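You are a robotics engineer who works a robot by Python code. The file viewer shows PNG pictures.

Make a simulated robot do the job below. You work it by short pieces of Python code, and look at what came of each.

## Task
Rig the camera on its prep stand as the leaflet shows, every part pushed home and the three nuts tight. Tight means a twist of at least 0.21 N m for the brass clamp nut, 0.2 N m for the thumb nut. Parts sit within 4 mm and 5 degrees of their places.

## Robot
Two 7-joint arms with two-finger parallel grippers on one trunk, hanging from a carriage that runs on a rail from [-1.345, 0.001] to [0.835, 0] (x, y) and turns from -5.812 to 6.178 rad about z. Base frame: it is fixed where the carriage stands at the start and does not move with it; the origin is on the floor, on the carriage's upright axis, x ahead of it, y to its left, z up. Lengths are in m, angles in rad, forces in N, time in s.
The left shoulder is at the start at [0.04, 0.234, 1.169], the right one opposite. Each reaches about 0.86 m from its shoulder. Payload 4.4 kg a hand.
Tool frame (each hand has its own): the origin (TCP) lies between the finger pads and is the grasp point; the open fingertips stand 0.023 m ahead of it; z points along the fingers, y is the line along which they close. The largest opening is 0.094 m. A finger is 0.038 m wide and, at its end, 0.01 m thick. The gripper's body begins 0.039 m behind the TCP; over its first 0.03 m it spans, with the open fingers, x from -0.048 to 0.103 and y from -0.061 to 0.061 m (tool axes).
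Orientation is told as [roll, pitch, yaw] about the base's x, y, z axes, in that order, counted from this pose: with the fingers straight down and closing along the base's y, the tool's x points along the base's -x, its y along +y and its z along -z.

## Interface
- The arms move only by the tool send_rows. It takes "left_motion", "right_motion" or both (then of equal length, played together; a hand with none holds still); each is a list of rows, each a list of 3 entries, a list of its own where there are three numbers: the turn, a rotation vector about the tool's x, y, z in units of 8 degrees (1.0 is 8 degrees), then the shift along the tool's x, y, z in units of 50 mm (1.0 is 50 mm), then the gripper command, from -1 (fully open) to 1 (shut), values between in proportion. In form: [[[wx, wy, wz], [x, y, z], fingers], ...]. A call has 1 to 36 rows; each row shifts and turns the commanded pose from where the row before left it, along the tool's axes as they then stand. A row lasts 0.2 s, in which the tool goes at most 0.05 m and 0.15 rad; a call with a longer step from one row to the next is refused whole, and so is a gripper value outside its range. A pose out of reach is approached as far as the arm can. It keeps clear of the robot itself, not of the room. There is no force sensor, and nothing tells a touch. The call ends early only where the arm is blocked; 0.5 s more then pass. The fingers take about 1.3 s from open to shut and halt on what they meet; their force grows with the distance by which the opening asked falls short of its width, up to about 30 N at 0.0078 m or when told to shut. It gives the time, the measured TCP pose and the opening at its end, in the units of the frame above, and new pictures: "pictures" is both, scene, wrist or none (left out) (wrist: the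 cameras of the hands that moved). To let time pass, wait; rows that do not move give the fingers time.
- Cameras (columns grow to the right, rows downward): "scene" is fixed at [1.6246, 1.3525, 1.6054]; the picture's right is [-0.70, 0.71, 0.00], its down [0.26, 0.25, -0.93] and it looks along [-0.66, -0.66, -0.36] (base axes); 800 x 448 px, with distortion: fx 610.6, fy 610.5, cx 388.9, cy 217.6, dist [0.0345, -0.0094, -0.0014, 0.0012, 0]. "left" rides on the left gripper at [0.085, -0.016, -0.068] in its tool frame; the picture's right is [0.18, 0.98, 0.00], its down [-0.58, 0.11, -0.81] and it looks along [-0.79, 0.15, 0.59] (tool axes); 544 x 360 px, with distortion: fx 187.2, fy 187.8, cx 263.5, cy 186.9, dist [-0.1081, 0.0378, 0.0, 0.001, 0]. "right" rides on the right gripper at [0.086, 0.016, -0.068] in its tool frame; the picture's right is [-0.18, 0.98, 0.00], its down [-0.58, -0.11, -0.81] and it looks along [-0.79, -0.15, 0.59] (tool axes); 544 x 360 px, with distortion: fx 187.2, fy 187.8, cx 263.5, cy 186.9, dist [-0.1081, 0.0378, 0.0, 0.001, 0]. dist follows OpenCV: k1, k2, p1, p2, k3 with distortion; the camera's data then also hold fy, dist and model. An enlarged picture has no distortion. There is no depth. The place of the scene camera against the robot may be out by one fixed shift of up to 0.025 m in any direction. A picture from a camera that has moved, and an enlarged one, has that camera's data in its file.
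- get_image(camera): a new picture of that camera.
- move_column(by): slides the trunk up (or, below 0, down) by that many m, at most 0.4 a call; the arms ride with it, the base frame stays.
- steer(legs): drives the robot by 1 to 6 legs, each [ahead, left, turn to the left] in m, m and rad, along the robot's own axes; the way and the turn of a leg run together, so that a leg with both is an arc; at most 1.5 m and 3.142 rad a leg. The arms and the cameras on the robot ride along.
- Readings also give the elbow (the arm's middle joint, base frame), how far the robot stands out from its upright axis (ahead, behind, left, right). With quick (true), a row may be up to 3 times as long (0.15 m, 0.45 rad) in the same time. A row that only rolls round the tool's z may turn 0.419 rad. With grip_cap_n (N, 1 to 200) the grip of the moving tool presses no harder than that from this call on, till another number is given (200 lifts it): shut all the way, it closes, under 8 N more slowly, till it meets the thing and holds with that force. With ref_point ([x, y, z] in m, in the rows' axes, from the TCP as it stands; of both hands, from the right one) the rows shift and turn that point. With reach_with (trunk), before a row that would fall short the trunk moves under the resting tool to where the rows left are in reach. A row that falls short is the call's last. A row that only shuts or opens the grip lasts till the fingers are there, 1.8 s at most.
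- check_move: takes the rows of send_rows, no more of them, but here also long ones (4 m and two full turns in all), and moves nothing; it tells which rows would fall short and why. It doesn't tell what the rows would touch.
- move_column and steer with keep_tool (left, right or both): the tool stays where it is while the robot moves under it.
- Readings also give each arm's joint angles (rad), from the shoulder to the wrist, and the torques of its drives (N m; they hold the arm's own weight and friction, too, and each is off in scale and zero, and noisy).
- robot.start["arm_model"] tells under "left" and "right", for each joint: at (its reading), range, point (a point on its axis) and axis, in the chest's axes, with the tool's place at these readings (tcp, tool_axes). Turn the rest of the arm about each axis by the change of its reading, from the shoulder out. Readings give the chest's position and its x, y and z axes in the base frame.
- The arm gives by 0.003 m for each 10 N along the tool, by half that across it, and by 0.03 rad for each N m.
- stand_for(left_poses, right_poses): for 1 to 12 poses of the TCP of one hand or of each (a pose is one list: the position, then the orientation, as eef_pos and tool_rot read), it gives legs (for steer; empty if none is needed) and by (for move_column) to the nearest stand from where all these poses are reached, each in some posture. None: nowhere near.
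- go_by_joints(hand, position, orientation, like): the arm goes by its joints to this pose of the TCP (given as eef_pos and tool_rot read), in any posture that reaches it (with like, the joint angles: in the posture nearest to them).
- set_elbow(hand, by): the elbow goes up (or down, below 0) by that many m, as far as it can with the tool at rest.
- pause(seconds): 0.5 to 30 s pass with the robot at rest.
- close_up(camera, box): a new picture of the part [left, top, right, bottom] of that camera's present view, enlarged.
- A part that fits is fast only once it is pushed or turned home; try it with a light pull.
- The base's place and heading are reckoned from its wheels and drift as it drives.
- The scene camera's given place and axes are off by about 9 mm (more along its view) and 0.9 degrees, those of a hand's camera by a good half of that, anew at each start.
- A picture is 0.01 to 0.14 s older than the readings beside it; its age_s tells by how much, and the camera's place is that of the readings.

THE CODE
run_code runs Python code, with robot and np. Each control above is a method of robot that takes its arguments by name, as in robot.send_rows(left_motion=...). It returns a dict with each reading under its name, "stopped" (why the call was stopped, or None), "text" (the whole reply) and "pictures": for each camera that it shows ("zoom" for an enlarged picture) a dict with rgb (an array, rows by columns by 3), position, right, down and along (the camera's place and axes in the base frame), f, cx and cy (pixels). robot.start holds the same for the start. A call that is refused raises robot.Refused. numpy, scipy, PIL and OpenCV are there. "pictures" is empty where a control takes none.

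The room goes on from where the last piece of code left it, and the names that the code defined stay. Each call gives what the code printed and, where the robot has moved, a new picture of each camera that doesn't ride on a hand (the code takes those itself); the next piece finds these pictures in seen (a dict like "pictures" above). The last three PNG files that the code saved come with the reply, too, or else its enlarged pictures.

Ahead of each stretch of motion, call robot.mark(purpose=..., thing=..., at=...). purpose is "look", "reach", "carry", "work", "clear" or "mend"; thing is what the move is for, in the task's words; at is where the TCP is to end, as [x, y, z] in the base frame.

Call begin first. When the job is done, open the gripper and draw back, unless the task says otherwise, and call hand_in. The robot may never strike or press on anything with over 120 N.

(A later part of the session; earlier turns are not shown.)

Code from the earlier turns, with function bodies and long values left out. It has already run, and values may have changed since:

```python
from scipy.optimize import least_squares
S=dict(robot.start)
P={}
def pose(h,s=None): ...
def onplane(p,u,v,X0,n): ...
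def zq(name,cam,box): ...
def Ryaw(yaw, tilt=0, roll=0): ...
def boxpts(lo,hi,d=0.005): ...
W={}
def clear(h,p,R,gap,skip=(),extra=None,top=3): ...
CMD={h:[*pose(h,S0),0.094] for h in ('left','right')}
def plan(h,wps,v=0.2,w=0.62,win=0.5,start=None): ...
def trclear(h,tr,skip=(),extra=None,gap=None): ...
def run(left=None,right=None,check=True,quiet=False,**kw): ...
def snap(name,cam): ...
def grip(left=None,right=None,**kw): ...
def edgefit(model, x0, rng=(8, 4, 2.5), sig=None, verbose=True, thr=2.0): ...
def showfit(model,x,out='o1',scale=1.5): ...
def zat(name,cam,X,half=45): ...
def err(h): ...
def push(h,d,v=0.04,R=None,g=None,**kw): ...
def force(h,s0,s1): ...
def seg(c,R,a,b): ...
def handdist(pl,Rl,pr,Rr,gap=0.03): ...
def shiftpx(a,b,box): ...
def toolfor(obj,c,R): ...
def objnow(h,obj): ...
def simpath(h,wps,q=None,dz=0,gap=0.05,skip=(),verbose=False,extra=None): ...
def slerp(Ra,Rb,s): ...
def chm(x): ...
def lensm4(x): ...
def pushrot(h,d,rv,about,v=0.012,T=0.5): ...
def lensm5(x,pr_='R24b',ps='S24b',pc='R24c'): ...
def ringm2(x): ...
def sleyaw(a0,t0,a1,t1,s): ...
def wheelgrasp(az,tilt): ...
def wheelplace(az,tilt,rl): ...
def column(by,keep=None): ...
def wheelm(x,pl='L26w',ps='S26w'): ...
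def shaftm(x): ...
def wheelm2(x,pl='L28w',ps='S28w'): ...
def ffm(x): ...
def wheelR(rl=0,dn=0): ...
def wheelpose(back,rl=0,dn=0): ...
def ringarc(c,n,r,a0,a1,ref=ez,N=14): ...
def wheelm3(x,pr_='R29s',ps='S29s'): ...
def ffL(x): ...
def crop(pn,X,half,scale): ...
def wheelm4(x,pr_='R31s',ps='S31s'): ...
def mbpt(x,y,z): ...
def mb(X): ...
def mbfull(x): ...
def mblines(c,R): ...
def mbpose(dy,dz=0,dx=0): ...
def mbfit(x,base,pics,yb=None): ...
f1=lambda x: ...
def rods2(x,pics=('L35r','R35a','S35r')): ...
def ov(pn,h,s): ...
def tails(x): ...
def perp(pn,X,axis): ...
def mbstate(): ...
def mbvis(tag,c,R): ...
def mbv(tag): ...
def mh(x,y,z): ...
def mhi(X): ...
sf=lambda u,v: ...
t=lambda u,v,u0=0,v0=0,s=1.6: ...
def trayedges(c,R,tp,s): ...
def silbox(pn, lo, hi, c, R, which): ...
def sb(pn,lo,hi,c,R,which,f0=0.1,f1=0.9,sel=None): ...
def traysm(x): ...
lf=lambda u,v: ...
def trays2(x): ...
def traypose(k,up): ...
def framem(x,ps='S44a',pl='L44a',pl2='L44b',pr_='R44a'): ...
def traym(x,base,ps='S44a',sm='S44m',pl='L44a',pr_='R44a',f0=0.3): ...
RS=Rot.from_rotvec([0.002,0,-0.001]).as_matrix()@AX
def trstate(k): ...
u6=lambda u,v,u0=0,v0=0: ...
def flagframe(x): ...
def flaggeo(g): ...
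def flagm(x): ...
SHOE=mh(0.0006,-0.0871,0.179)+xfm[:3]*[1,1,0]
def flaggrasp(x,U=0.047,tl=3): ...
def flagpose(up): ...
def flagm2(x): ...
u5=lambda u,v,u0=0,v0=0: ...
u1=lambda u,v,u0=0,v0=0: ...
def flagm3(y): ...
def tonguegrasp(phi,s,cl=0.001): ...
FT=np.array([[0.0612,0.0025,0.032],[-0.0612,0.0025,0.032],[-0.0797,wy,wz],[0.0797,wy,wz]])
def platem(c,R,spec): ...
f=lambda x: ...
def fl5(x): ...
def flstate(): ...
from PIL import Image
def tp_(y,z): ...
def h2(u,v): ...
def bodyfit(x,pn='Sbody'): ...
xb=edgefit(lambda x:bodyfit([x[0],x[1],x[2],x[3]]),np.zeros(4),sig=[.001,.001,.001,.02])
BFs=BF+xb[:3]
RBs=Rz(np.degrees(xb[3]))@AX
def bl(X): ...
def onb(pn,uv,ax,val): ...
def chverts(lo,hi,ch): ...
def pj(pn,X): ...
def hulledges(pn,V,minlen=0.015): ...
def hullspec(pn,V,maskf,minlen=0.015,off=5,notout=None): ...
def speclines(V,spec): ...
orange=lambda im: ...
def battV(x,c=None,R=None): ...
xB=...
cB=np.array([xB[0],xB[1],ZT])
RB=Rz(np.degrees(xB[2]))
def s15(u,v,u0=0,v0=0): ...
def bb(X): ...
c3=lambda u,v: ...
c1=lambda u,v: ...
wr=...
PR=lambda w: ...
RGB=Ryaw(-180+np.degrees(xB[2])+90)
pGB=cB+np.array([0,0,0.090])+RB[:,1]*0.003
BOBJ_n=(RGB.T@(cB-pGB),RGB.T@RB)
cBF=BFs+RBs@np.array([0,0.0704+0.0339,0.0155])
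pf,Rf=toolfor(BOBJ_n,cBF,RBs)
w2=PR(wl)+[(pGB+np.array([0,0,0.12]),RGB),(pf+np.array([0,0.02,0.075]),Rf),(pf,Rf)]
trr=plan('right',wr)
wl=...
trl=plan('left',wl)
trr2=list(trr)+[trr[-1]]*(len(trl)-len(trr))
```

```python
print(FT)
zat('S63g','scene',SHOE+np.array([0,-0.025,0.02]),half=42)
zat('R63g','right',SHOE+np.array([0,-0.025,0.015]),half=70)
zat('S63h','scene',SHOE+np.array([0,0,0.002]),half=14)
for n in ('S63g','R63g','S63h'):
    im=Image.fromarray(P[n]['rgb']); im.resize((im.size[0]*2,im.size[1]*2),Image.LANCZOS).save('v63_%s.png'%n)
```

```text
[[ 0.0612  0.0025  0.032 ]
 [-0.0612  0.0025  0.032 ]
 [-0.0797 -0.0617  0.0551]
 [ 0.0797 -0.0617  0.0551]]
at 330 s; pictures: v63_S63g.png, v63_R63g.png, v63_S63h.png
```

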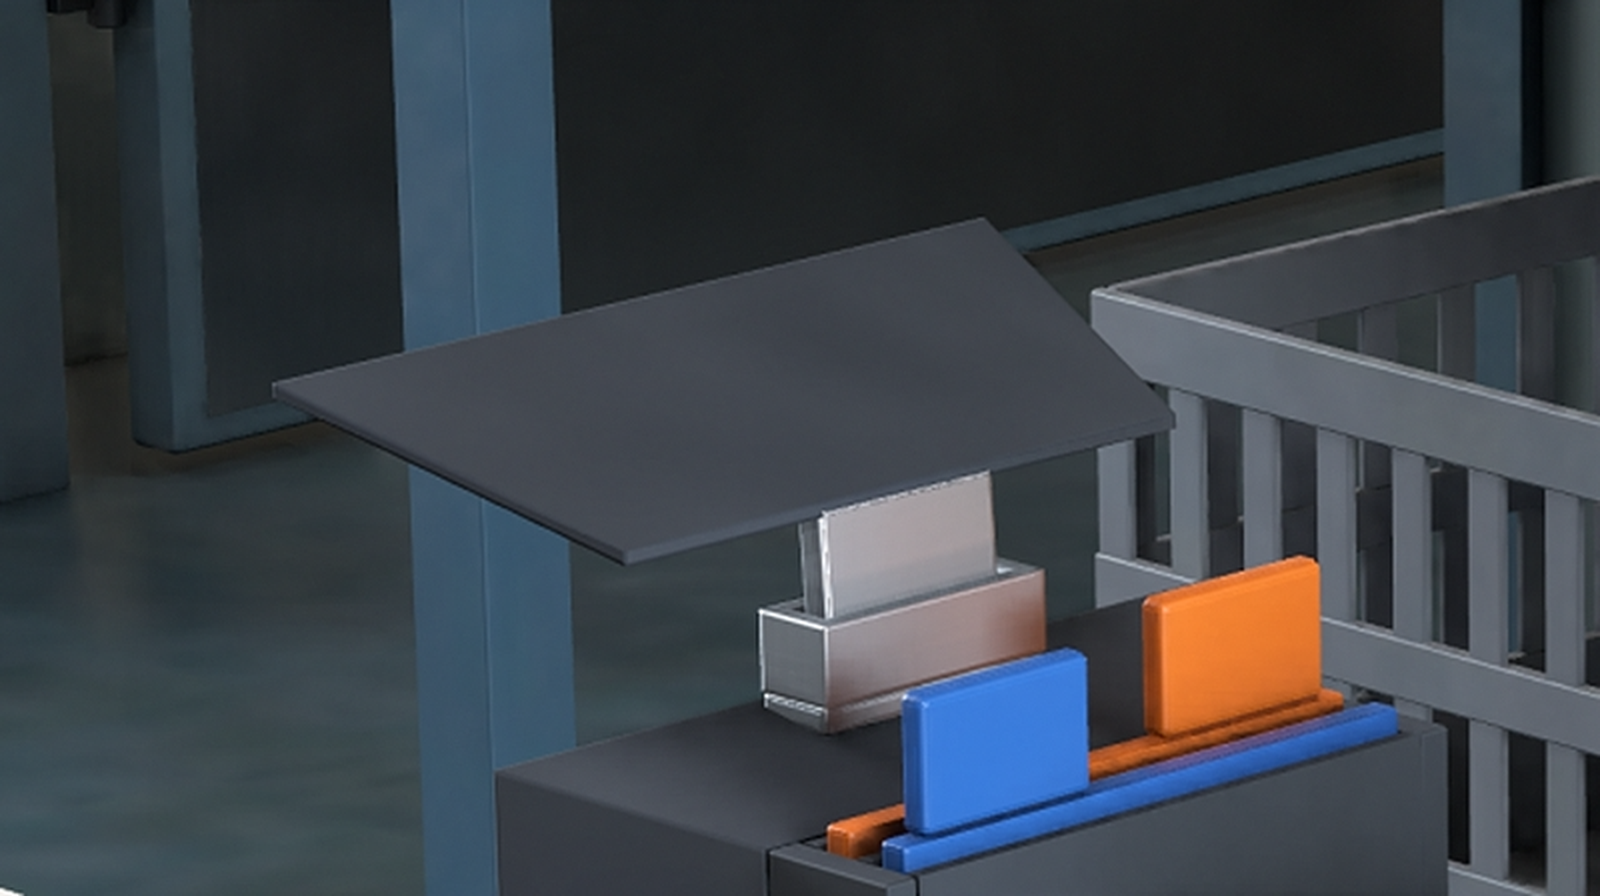

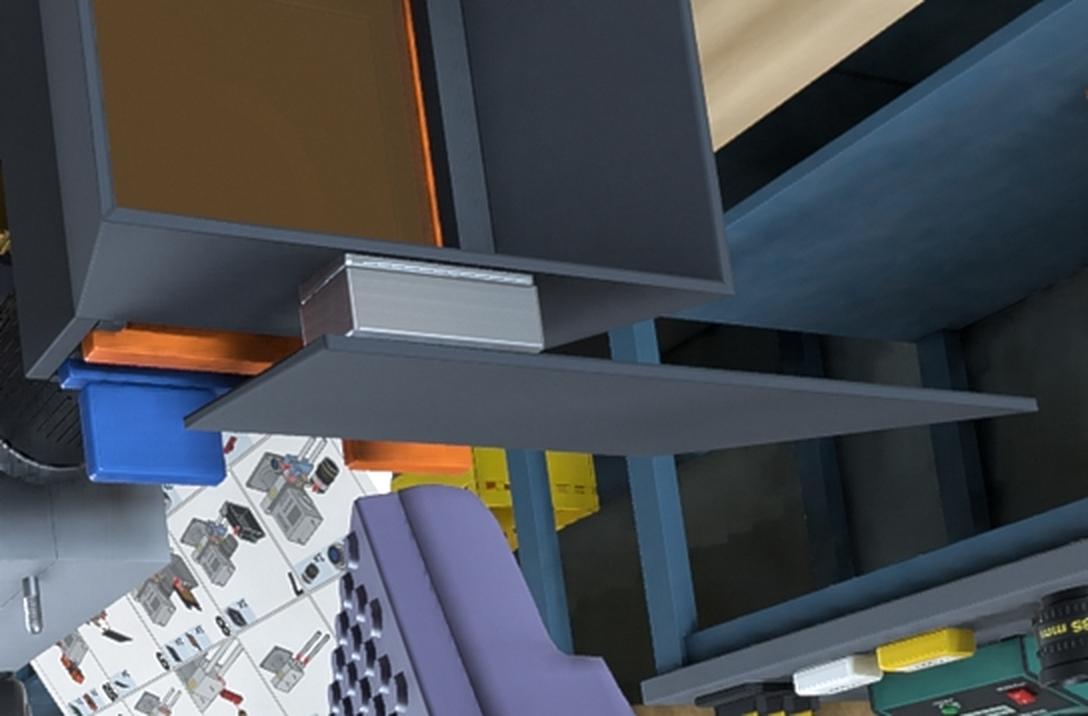

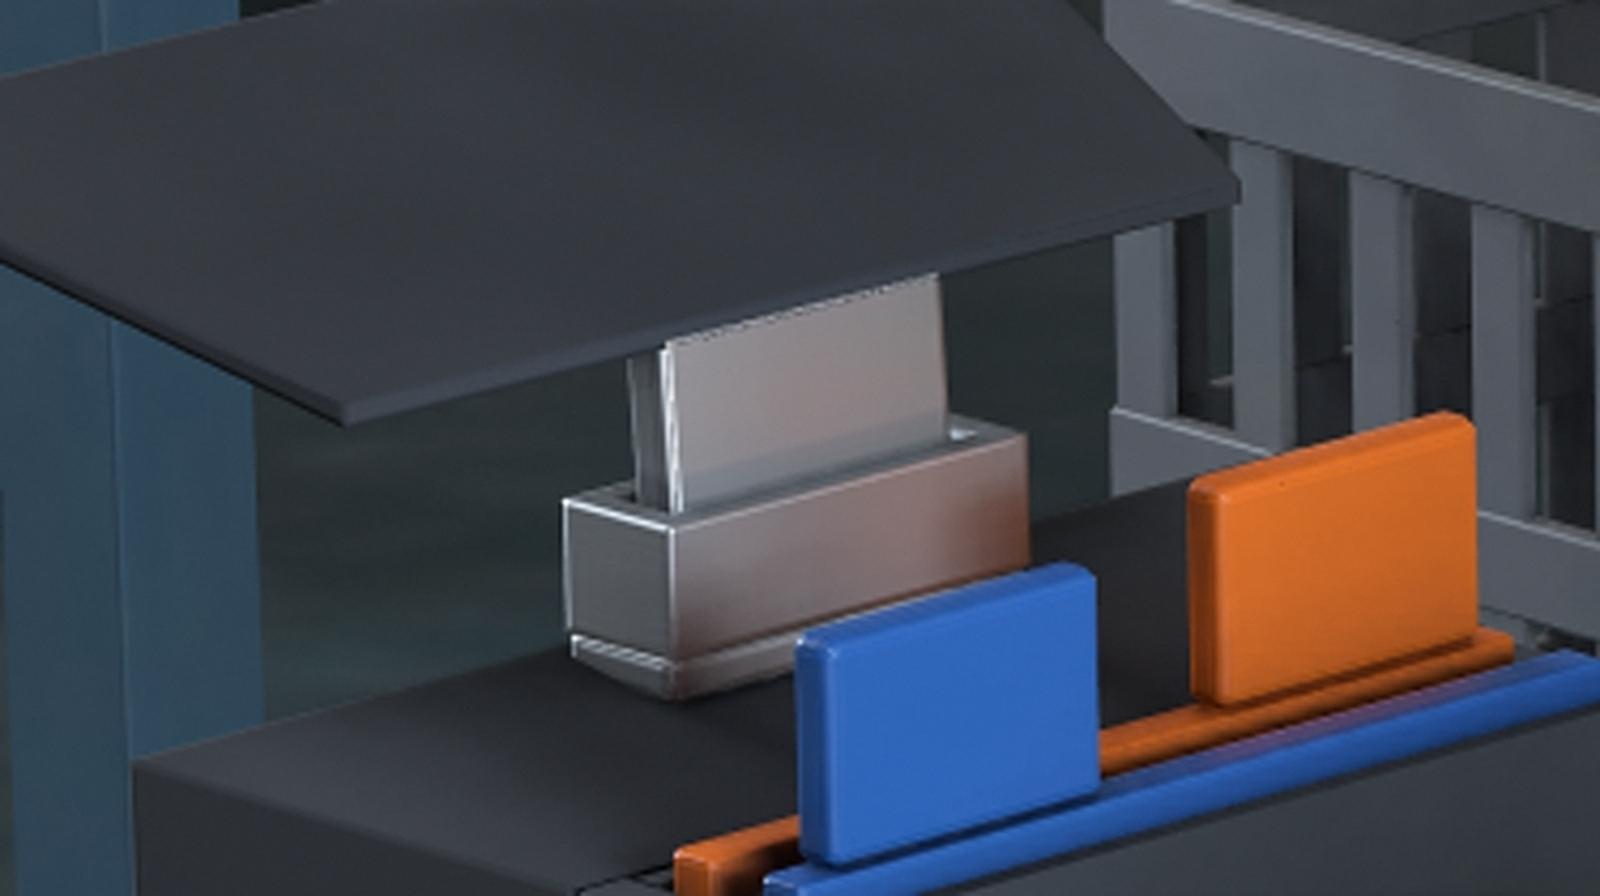

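```python
from scipy.spatial.transform import Rotation as Rot
obsF=[('S63g',0,(626,552)),('S63g',1,(1174,414)),('S63g',2,(984,218)),('S63g',3,(274,383)),('R63g',0,(186,428)),('R63g',3,(329,350)),('R63g',2,(1038,411))]
def ff_(x,obs):
    R=Rot.from_rotvec(x[3:6]).as_matrix()@RS; c=SHOE+x[:3]
    r=[(pj(pn,c+R@FT[i])[0]-np.array(h2(*uv)))*np.linalg.norm(SHOE-P[pn]['position'])/P[pn]['f']*1000 for pn,i,uv in obs]
    return np.concatenate(r+[x[:2]*200])
for obs in (obsF,obsF[:4]):
    r=least_squares(ff_,np.array([0,0,-0.013,0.05,0,0]),args=(obs,)); print(np.round(r.x[:3]*1000,1),np.round(np.degrees(r.x[3:]),2),np.round(r.fun,1))
# shoe features in the scene zoom
def shoept(pn,uv,ax,val):
    n=RS[:,ax]; return np.round(RS.T@(onplane(P[pn],*h2(*uv),SHOE+n*val,n)-SHOE)*1000,1)
print([shoept('S63h',uv,2,0) for uv in [(566,499),(672,529),(1028,433),(952,412)]])
print([shoept('S63h',uv,0,0.025) for uv in [(566,499),(568,628),(672,529),(672,660),(672,700)]])
print('tongue',[shoept('S63h',uv,0,-0.020) for uv in [(937,274),(949,438)]],[shoept('S63h',uv,0,0.020) for uv in [(673,343),(682,511),(628,353),(637,500)]])
```

```text
[ -0.2  -0.7 -13.7] [ 3.1   0.03 -0.1 ] [-0.1  0.2 -0.9  0.4 -0.2  0.7  0.   0.8  1.2  0.6 -0.   0.2 -0.3  0.7 -0.  -0.1]
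[  0.6   0.4 -13. ] [ 2.78  0.06 -0.17] [ 0.1 -0.1 -0.6 -0.   0.3 -0.   0.2  0.1  0.1  0.1]
[array([24.6, -8.2,  0. ]), array([24.9,  8.1, -0. ]), array([-25.3,   7.4,  -0. ]), array([-25.6,  -4.3,   0. ])]
[array([25. , -7.8,  0.2]), array([ 25. ,  -8. , -13.5]), array([25. ,  8.2,  0. ]), array([ 25. ,   7.7, -13.8]), array([ 25. ,   7.5, -18.1])]
tongue [array([-20. ,  -0.1,  16.5]), array([-20. ,   1.1,  -0.7])] [array([20. ,  3.6, 17.6]), array([20. ,  4.3,  0.2]), array([20. , -3.3, 15.3]), array([20. , -2.5,  0. ])]
at 330 s; pictures: none, as the robot has not moved
```

```python
zq('S63b','scene',P['S62b']['box'])
print(shiftpx('S62b','S63b',[230,250,440,440]))
robot.mark(purpose='reach',thing='battery',at=list(pGB))
grip(left=0.0)
zq('S63c','scene',P['S62b']['box'])
print(shiftpx('S62b','S63c',[230,250,440,440]))
p,R=pose('left'); print(p,err('left'))
BOBJ=(R.T@(cB-p),R.T@RB); print(BOBJ)
snap('L63b','left')
Image.fromarray(P['S63c']['rgb']).save('v63_c.png')
```

```text
[0.06 0.11]
grip t 331.3 None 0.0577 0.0894
[-0.36 -0.07]
[0.3022 0.4025 0.9382] [-1.1697 -0.6954 -1.6995]
(array([-0.0012, -0.0016,  0.0882]), array([[ 0.002,  1.   , -0.009],
       [ 1.   , -0.002,  0.003],
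       [ 0.003, -0.009, -1.   ]]))
at 331 s; pictures: scene, L63b.png, v63_c.png
```

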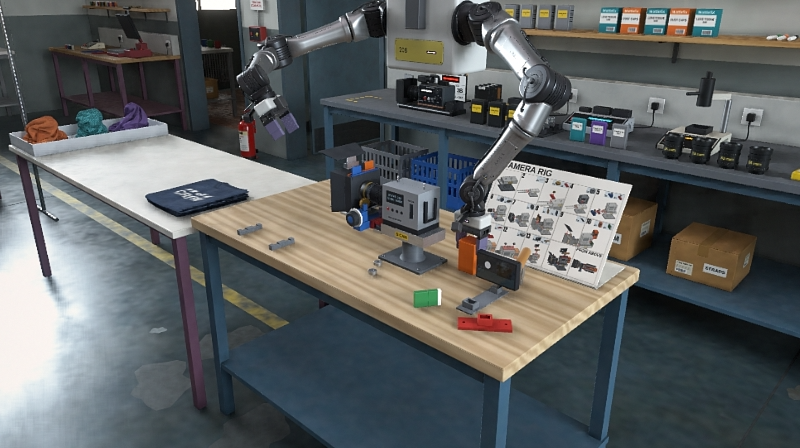

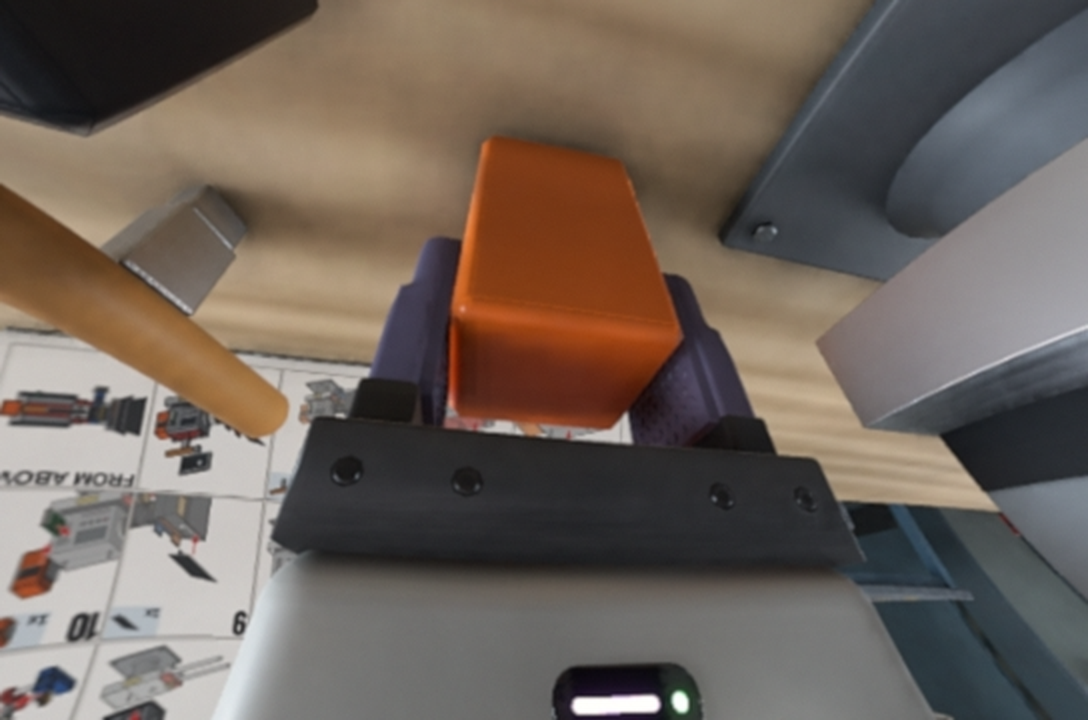

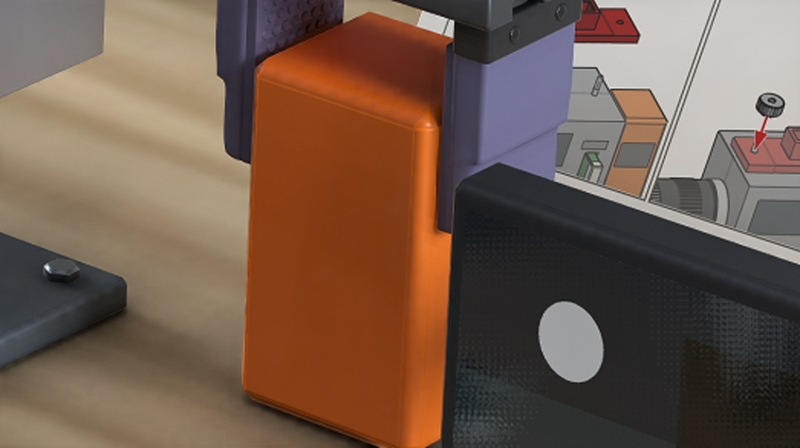

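```python
BOBJ=(np.array([-0.0015,-0.0005,0.0885]),BOBJ[1]); W.pop('batt',None)
def battpose(up,back=0.0,dx=0.0): return toolfor(BOBJ,cBF+RBs@np.array([dx,back,up]),RBs)
ph,Rh=battpose(0.068,0.003)
p0,R0_=CMD['left'][0].copy(),CMD['left'][1].copy()
wl=[dict(p=p0+np.array([0,0,0.04]),R=R0_,g=0.0,v=0.1),dict(p=np.array([0.318,0.398,1.075]),R=slerp(R0_,Rh,0.4),g=0.0),dict(p=ph+np.array([-0.008,0.03,0.002]),R=slerp(R0_,Rh,0.97),g=0.0),dict(p=ph,R=Rh,g=0.0,v=0.06)]
trl=plan('left',wl)
ex_=np.array([BOBJ[0]+BOBJ[1]@q for q in np.vstack([boxpts([-0.0286,-0.0253,0],[0.0286,0.0253,0.098],0.008),boxpts([-0.02,-0.0333,0.0225],[0.02,-0.0293,0.078],0.008)])])
print(len(trl),trclear('left',trl[2:],extra=ex_,gap=0.058))
robot.mark(purpose='carry',thing='battery',at=list(battpose(0)[0]))
run(left=trl)
snap('L64','left')
zat('S64a','scene',BFs+np.array([0,0.085,0.11]),half=40); zat('R64a','right',BFs+np.array([0,0.085,0.13]),half=40)
for n in ('S64a','R64a'):
    im=Image.fromarray(P[n]['rgb']); im.resize((im.size[0]*2,im.size[1]*2),Image.LANCZOS).save('v64_%s.png'%n)
```

```text
20 [(-0.9, 'body_v', 17, [-0.027, 0.028, 0.089]), (4.1, 'body', 17, [-0.035, 0.02, 0.066]), (20.2, 'bstudR', 17, [-0.035, -0.004, 0.043]), (34.2, 'table', 0, [-0.027, 0.028, 0.089])]
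t 335.7 rows 20
left p [0.3645 0.3354 1.1321] err mm [-1.5  0.4 -2.3] rot mrad [-2.  6.  2.] gap 0.0577 
   q [1.161, 1.185, -1.806, 2.086, 1.107, -1.126, -0.545] tq [12.13, 5.46, 6.52, 3.54, 0.03, -0.09, 0.3] elb [0.19, 0.5706, 1.4437]
at 336 s; pictures: scene, L64.png, v64_S64a.png, v64_R64a.png
```

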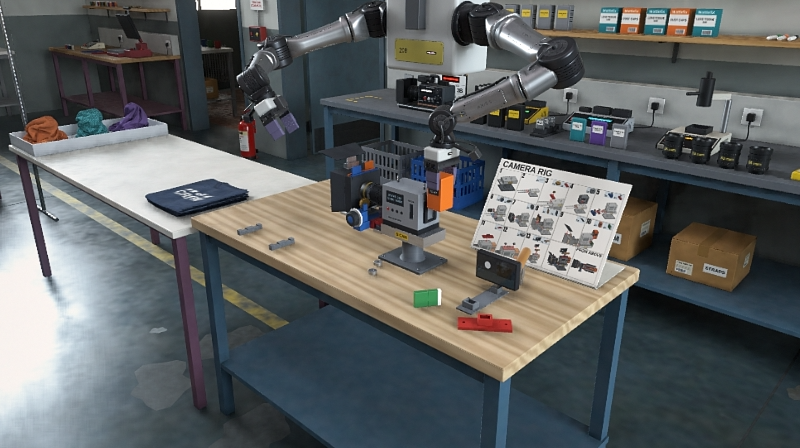

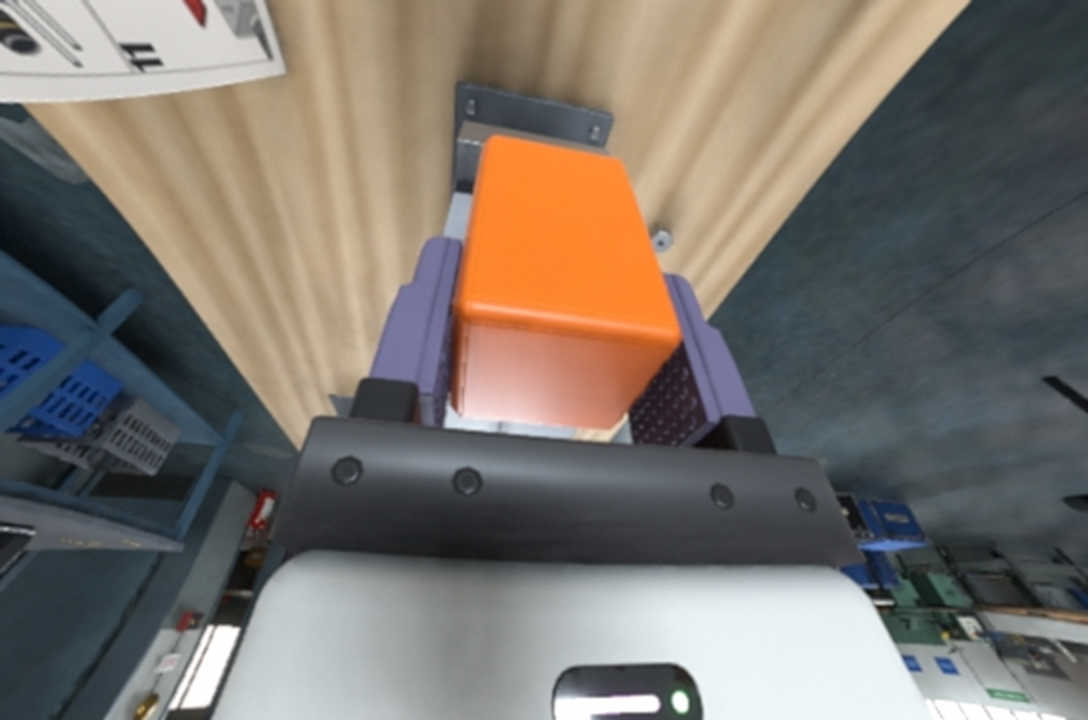

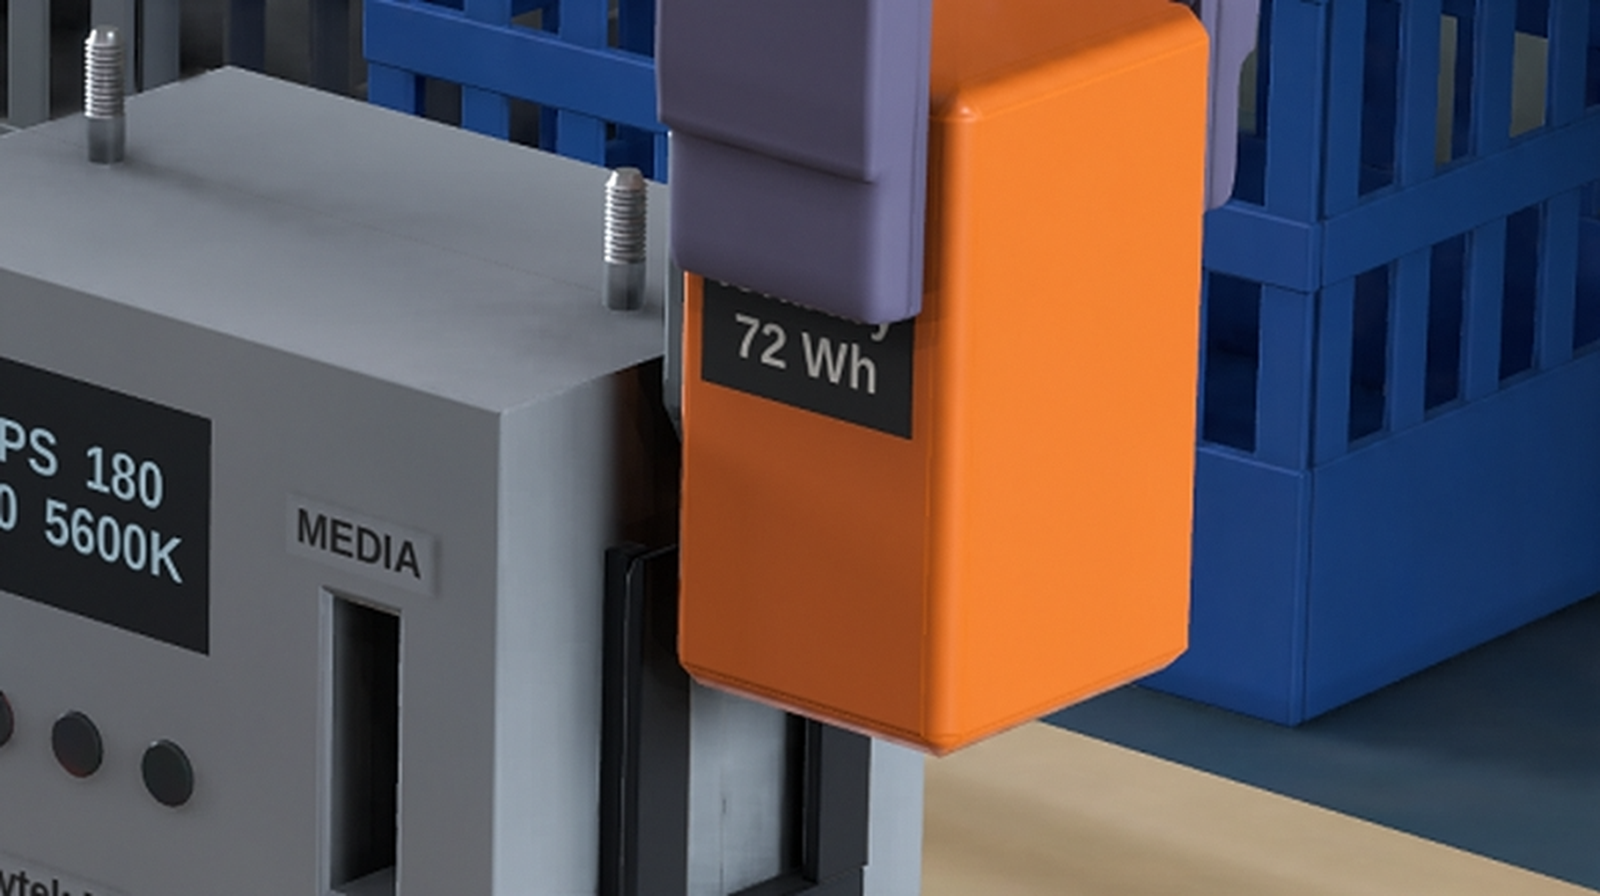

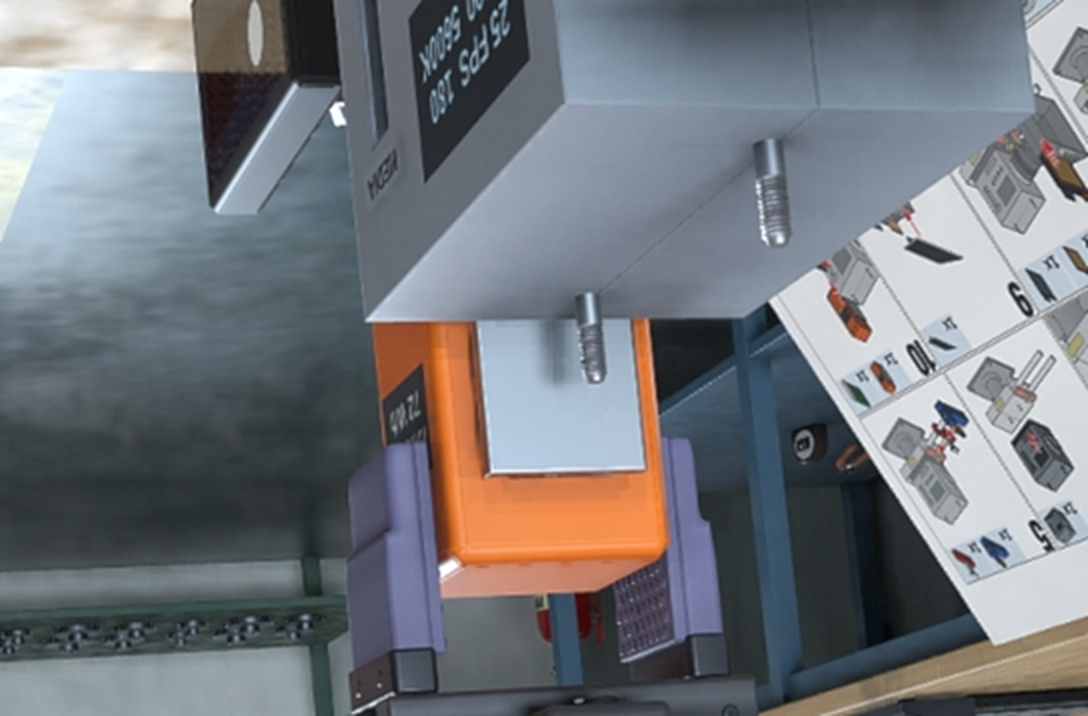

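```python
def camoff(pn,X,a,b):
    p_=P[pn]; return a*np.array(p_['right'])+b*np.array(p_['down'])
def bodyR(pn,o):
    c=BFs+o; R=RBs; a,b,H=0.048,0.070,0.124
    L=[seg(c,R,(a-.004,b,H),(0.03,b,H)),seg(c,R,(0.02,b,H),(0.0,b,H)),seg(c,R,(-0.02,b,H),(-a+.004,b,H)),seg(c,R,(a,b,H-.004),(a,b,0.07)),seg(c,R,(a,-b,H-.003),(a,-b,H-0.018)),seg(c,R,(a,-b+.01,H),(a,b-.01,H)),seg(c,R,(-a,-b+.01,H),(-a,b-.01,H)),seg(c,R,(-a,-b,H-.002),(-a,-b,H-0.018))]
    return [(pn,l) for l in L]
def battfit(ps,pr_,verbose=True):
    c0,Rb0=objnow('left',BOBJ)
    xo=edgefit(lambda x:bodyR(pr_,camoff(pr_,0,*x)),np.zeros(2),sig=[.003,.003],verbose=verbose); o=camoff(pr_,0,*xo)
    def geo(x): return c0+x[:3],Rot.from_rotvec(x[3:6]).as_matrix()@Rb0
    spec=hullspec(ps,battV(xB,c0,Rb0),orange,off=7)
    def m(x):
        c,R=geo(x); L=speclines(battV(xB,c,R),spec)
        zlo=max(0.039,(BFs[2]+0.127)-c0[2])
        L+=[(pr_,seg(c+o,R,(s*0.02,-0.0333,zlo),(s*0.02,-0.0333,0.076))) for s in (1,-1)]+[(pr_,seg(c+o,R,(-0.018,-0.0333,0.0776),(0.018,-0.0333,0.0776)))]
        return L
    x=edgefit(m,np.zeros(6),sig=[.002,.002,.002,.01,.01,.004],verbose=verbose)
    c,R=geo(x)
    tip=c+R@np.array([0,-0.0333,0.0225]); top=c+R@np.array([0,-0.0333,0.0776])
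    print('corr',np.round(x*1000,1),'o',np.round(o*1000,1),'plate face tip',np.round(bl(tip)*1000,1),'top',np.round(bl(top)*1000,1),'rot',np.round(Rot.from_matrix(RBs.T@R).as_rotvec()*1000,1))
    return c,R,m,x,o
c,R,m,x,o=battfit('S64a','R64a')
showfit(lambda x:m(x)+bodyR('R64a',o),x,out='v64_fit',scale=1.5)
```

```text
fit [-0.001  -0.0008] med|r| [0.5, 0.0, 0.3, 0.2, 0.0, 0.0, 0.2, 0.0]
fit [ 0.0012  0.0022  0.0005  0.004  -0.0014 -0.0261] med|r| [0.4, 0.3, 0.6, 0.3, 0.3, 0.5, 0.2]
corr [  1.2   2.2   0.5   4.   -1.4 -26.1] o [ 0.9  0.2 -0.9] plate face tip [ -1.2  76.3 104.4] top [ -1.   76.1 159.5] rot [  2.5   4.1 -24.7]
at 336 s; pictures: none, as the robot has not moved
```

```python
def battfit(ps,pr_,verbose=True):
    c0,Rb0=objnow('left',BOBJ)
    xo=edgefit(lambda x:bodyR(pr_,camoff(pr_,0,*x)),np.zeros(2),sig=[.003,.003],verbose=verbose); o=camoff(pr_,0,*xo)
    spec=hullspec(ps,battV(xB,c0,Rb0),orange,off=7)
    def m(x):
        c,R=c0+x[:3],Rb0; L=speclines(battV(xB,c,R),spec)
        zlo=max(0.039,(BFs[2]+0.127)-c0[2])
        L+=[(pr_,seg(c+o,R,(-0.02,-0.0333,zlo),(-0.02,-0.0333,0.076)))]+[(pr_,seg(c+o,R,(-0.018,-0.0333,0.0776),(0.018,-0.0333,0.0776)))]
        L+=[(pr_,seg(c+o,R,(-0.0256,-0.0253,zlo),(-0.0256,-0.0253,0.06)))]
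        return L
    x=edgefit(m,np.zeros(3),sig=[.002,.002,.002],verbose=verbose)
    c,R=c0+x,Rb0
    tip=c+R@np.array([0,-0.0333,0.0225]); top=c+R@np.array([0,-0.0333,0.0776])
    print('corr',np.round(x*1000,1),'o',np.round(o*1000,1),'plate face tip',np.round(bl(tip)*1000,1),'top',np.round(bl(top)*1000,1),'rot',np.round(Rot.from_matrix(RBs.T@R).as_rotvec()*1000,1))
    return c,R,m,x,o
c,R,m,x,o=battfit('S64a','R64a')
def showm(L,name,scale=1.5,cols=2):
    ims=[]
    for pn in dict.fromkeys(l[0] for l in L):
        im=np.array(Image.fromarray(P[pn]['rgb']).resize((int(P[pn]['rgb'].shape[1]*scale),int(P[pn]['rgb'].shape[0]*scale)),Image.LANCZOS))
        import cv2
        for q,l in L:
            if q==pn:
                if len(l)==2: l=l[0]+np.linspace(0,1,12)[:,None]*(l[1]-l[0])
                uv=(pj(pn,l)+.5)*scale-.5
                cv2.polylines(im,[np.round(uv*16).astype(np.int32)],False,(0,255,0),1,cv2.LINE_AA,4)
        ims.append(im)
    hh=max(i.shape[0] for i in ims); ww=max(i.shape[1] for i in ims); rows=(len(ims)+cols-1)//cols; cc=min(cols,len(ims))
    out=np.zeros((hh*rows,ww*cc,3),np.uint8)
    for k,i in enumerate(ims): out[(k//cols)*hh:(k//cols)*hh+i.shape[0],(k%cols)*ww:(k%cols)*ww+i.shape[1]]=i
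    Image.fromarray(out).save(name+'.png')
showm(m(x)+bodyR('R64a',o)+[('S64a',seg(c,R,(0.02,-0.0333,0.0376),(0.02,-0.0333,0.0776))),('R64a',seg(c+o,R,(0.02,-0.0333,0.0376),(0.02,-0.0333,0.0776)))]+bodyfit(xb,'S64a'),'v64_fit2',cols=1)
```

```text
fit [-0.001  -0.0008] med|r| [0.5, 0.0, 0.3, 0.2, 0.0, 0.0, 0.2, 0.0]
fit [-0.0013  0.0002 -0.0006] med|r| [1.4, 0.3, 0.0, 0.2, 1.9, 2.1, 0.1]
corr [-1.3  0.2 -0.6] o [ 0.9  0.2 -0.9] plate face tip [ -2.8  74.4 103.5] top [ -2.5  74.5 158.6] rot [-1.6  5.5  1.5]
at 336 s; pictures: v64_fit2.png
```

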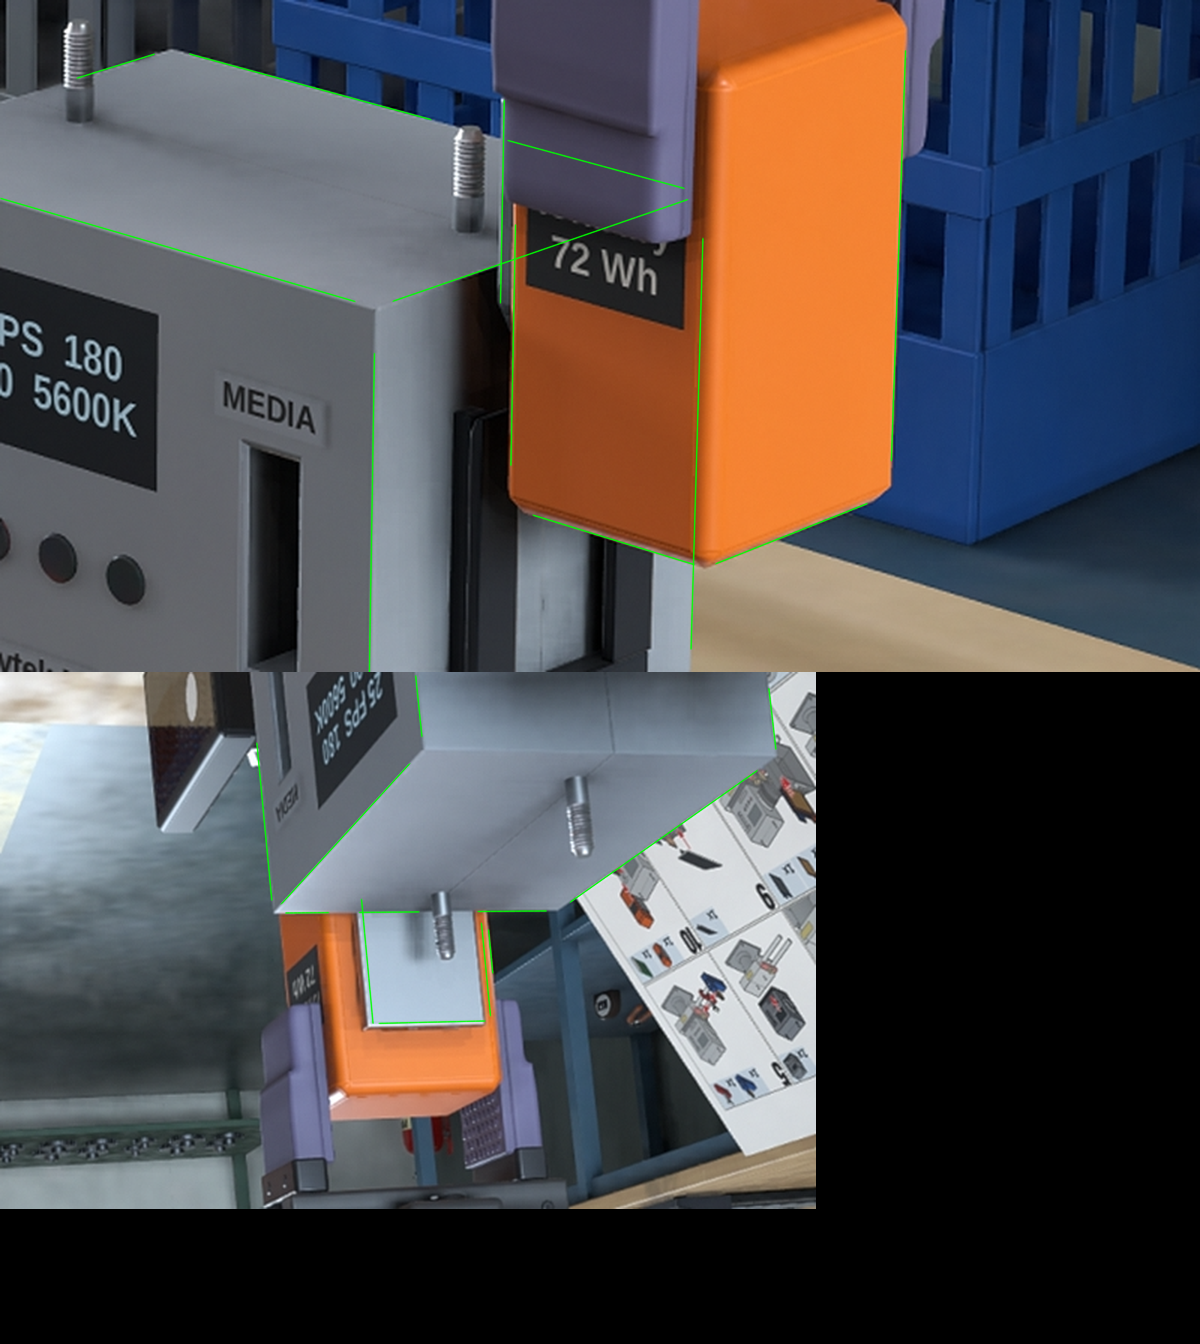

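```python
def battfit(ps,pr_,x0=(0.001,0.001,0),verbose=True):
    c0,Rb0=objnow('left',BOBJ)
    xo=edgefit(lambda x:bodyR(pr_,camoff(pr_,0,*x)),np.zeros(2),sig=[.003,.003],verbose=verbose); o=camoff(pr_,0,*xo)
    spec=hullspec(ps,battV(xB,c0,Rb0),orange,off=7)
    def m(x):
        c,R=c0+x[:3],Rb0; L=speclines(battV(xB,c,R),spec)
        zlo=max(0.039,(BFs[2]+0.127)-c0[2])
        L+=[(pr_,seg(c+o,R,(s*0.02,-0.0333,zlo),(s*0.02,-0.0333,0.076))) for s in (1,-1)]+[(pr_,seg(c+o,R,(-0.018,-0.0333,0.0776),(0.018,-0.0333,0.0776)))]
        return L
    x=edgefit(m,np.array(x0,float),rng=(4,2.5,2),sig=[.003,.003,.003],verbose=verbose)
    c,R=c0+x,Rb0
    tip=c+R@np.array([0,-0.0333,0.0225]); top=c+R@np.array([0,-0.0333,0.0776])
    print('corr',np.round(x*1000,1),'o',np.round(o*1000,1),'plate face tip',np.round(bl(tip)*1000,1),'top',np.round(bl(top)*1000,1),'rot',np.round(Rot.from_matrix(RBs.T@R).as_rotvec()*1000,1))
    return c,R,m,x,o
c,R,m,x,o=battfit('S64a','R64a')
showm(m(x)+[('S64a',seg(c,R,(0.02,-0.0333,0.0376),(0.02,-0.0333,0.0776)))],'v64_fit3',cols=1)
print([np.round(bl(onplane(P['R64a'],*h2(*uv),BFs+o+RBs[:,1]*yy,RBs[:,1])-o)*1000,1) for yy in (0.074,0.076) for uv in [(491,470),(645,469)]])
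```

```text
fit [-0.001  -0.0008] med|r| [0.5, 0.0, 0.3, 0.2, 0.0, 0.0, 0.2, 0.0]
fit [0.0006 0.0016 0.0002] med|r| [0.9, 0.5, 0.0, 0.0, 0.8, 0.5, 0.1]
corr [0.6 1.6 0.2] o [ 0.9  0.2 -0.9] plate face tip [ -1.   75.8 104.3] top [ -0.7  75.9 159.4] rot [-1.6  5.5  1.5]
[array([ 19.2,  74. , 159. ]), array([-19.8,  74. , 159.8]), array([ 18.5,  76. , 158.5]), array([-20.7,  76. , 159.4])]
at 336 s; pictures: v64_fit3.png
```

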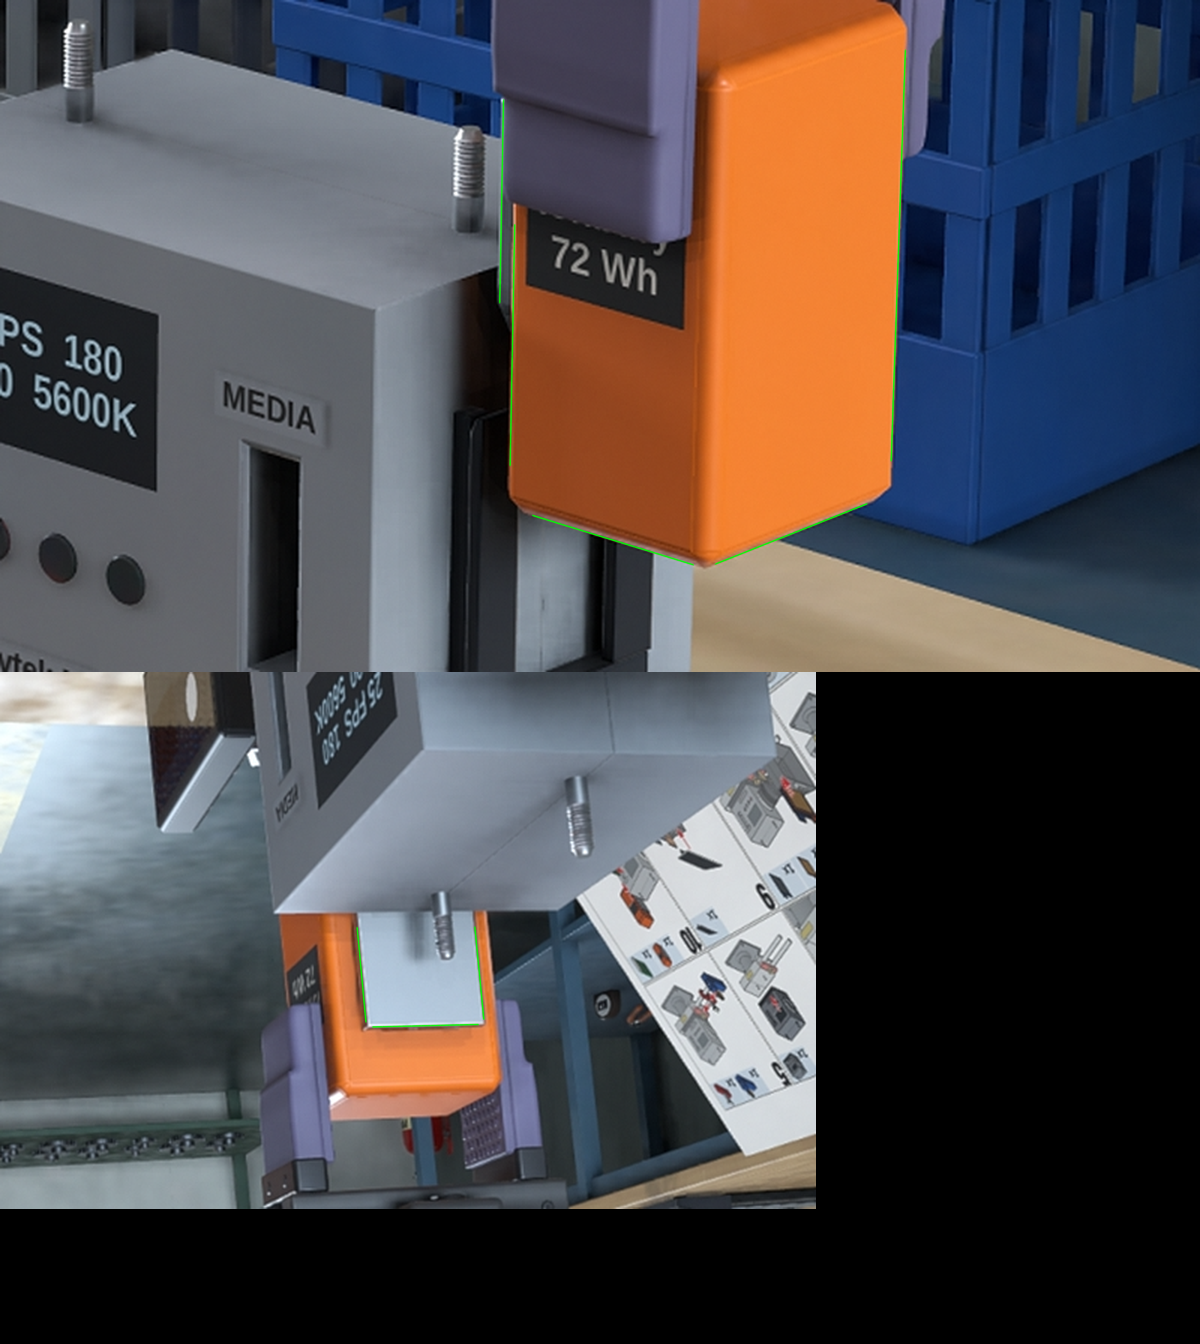

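```python
tip=c+R@np.array([0,-0.0333,0.0225])
pushrot('left',np.array([0.001,-0.0051,-0.003]),np.array([0.0016,-0.0055,-0.0015]),tip,v=0.015)
zq('S65a','scene',P['S64a']['box']); zq('R65a','right',P['R64a']['box'])
c,R,m,x,o=battfit('S65a','R65a',x0=(0.0006,0.0016,0))
print(err('left'))
showm(m(x),'v65_fit',cols=1)
```

```text
fit [-0.0008 -0.001 ] med|r| [0.0, 0.3, 0.0, 0.2, 0.2, 0.0, 0.2, 0.2]
fit [0.0001 0.0007 0.0002] med|r| [0.9, 0.6, 0.0, 0.2, 1.3, 0.2, 0.2]
corr [0.1 0.7 0.2] o [ 0.7  0.2 -1. ] plate face tip [  0.2  70.8 101.9] top [ -0.1  70.7 157. ] rot [ 1.9 -6.4  3.3]
[-1.1293  1.1934 -1.3111]
at 337 s; pictures: scene, v65_fit.png
```

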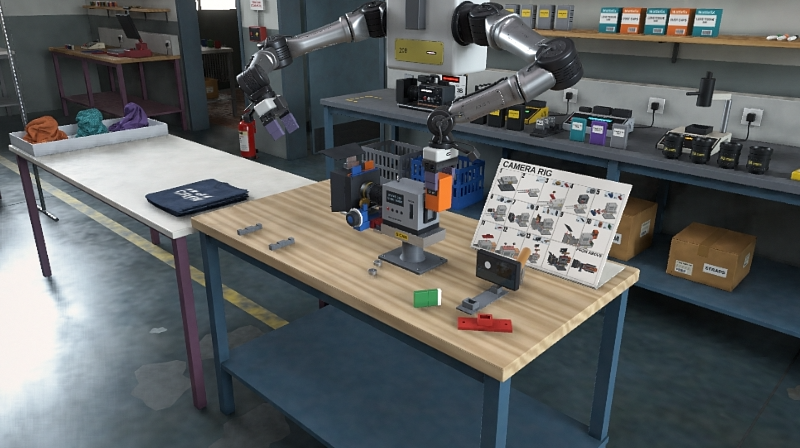

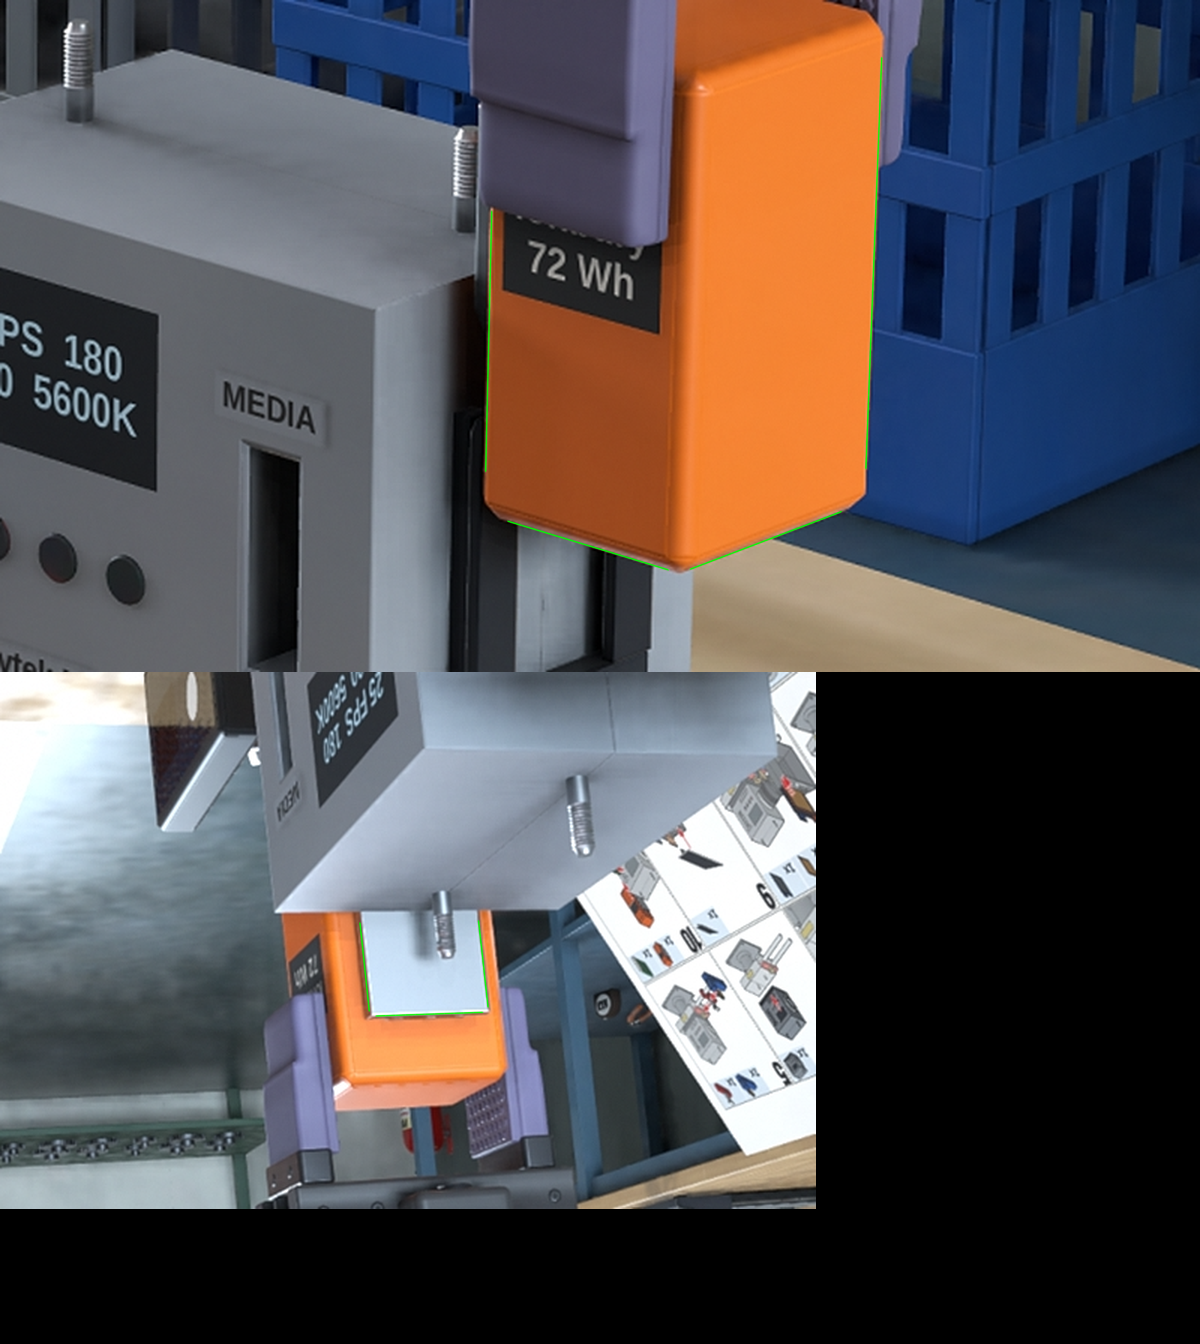

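```python
s0=dict(S); e0=err('left').copy()
push('left',np.array([0,-0.0002,-0.012]),v=0.03); F=force('left',s0,S); print(F)
if (err('left')-e0)[2]<1.8:
    push('left',np.array([0,0,-0.014]),v=0.04); F=force('left',s0,S); print(F)
zq('S66a','scene',P['S64a']['box']); zq('R66a','right',P['R64a']['box'])
print('body',shiftpx('S65a','S66a',[20,20,300,330]))
c,Rn=objnow('left',BOBJ); print(np.round(bl(c+Rn@np.array([0,-0.0333,0.0225]))*1000,1),err('left')-e0)
Image.fromarray(P['S66a']['rgb']).save('v66_a.png')
```

```text
push [  0.   -0.2 -12. ] lag change [-0.5 -0.1 -1.5] pos [0.365  0.3306 1.1167] gap 0.0577 tq [10.84, 5.06, 6.4, 3.78, 0.35, 0.52, 0.26]
[ 2.7 -0.4 -1.9 -0.1  0.3  0. ]
push [  0.   0. -14.] lag change [-0.3 -0.1  1.3] pos [0.3647 0.3305 1.1039] gap 0.0577 tq [11.5, 4.78, 6.11, 4.77, 0.4, 0.52, 0.31]
[ 1.1 -1.5 -0.2  0.   0.1  0. ]
body [-0.14 -0.06]
[-0.8 69.5 75.6] [-0.7873 -0.2414 -0.2058]
at 339 s; pictures: scene, v66_a.png
```

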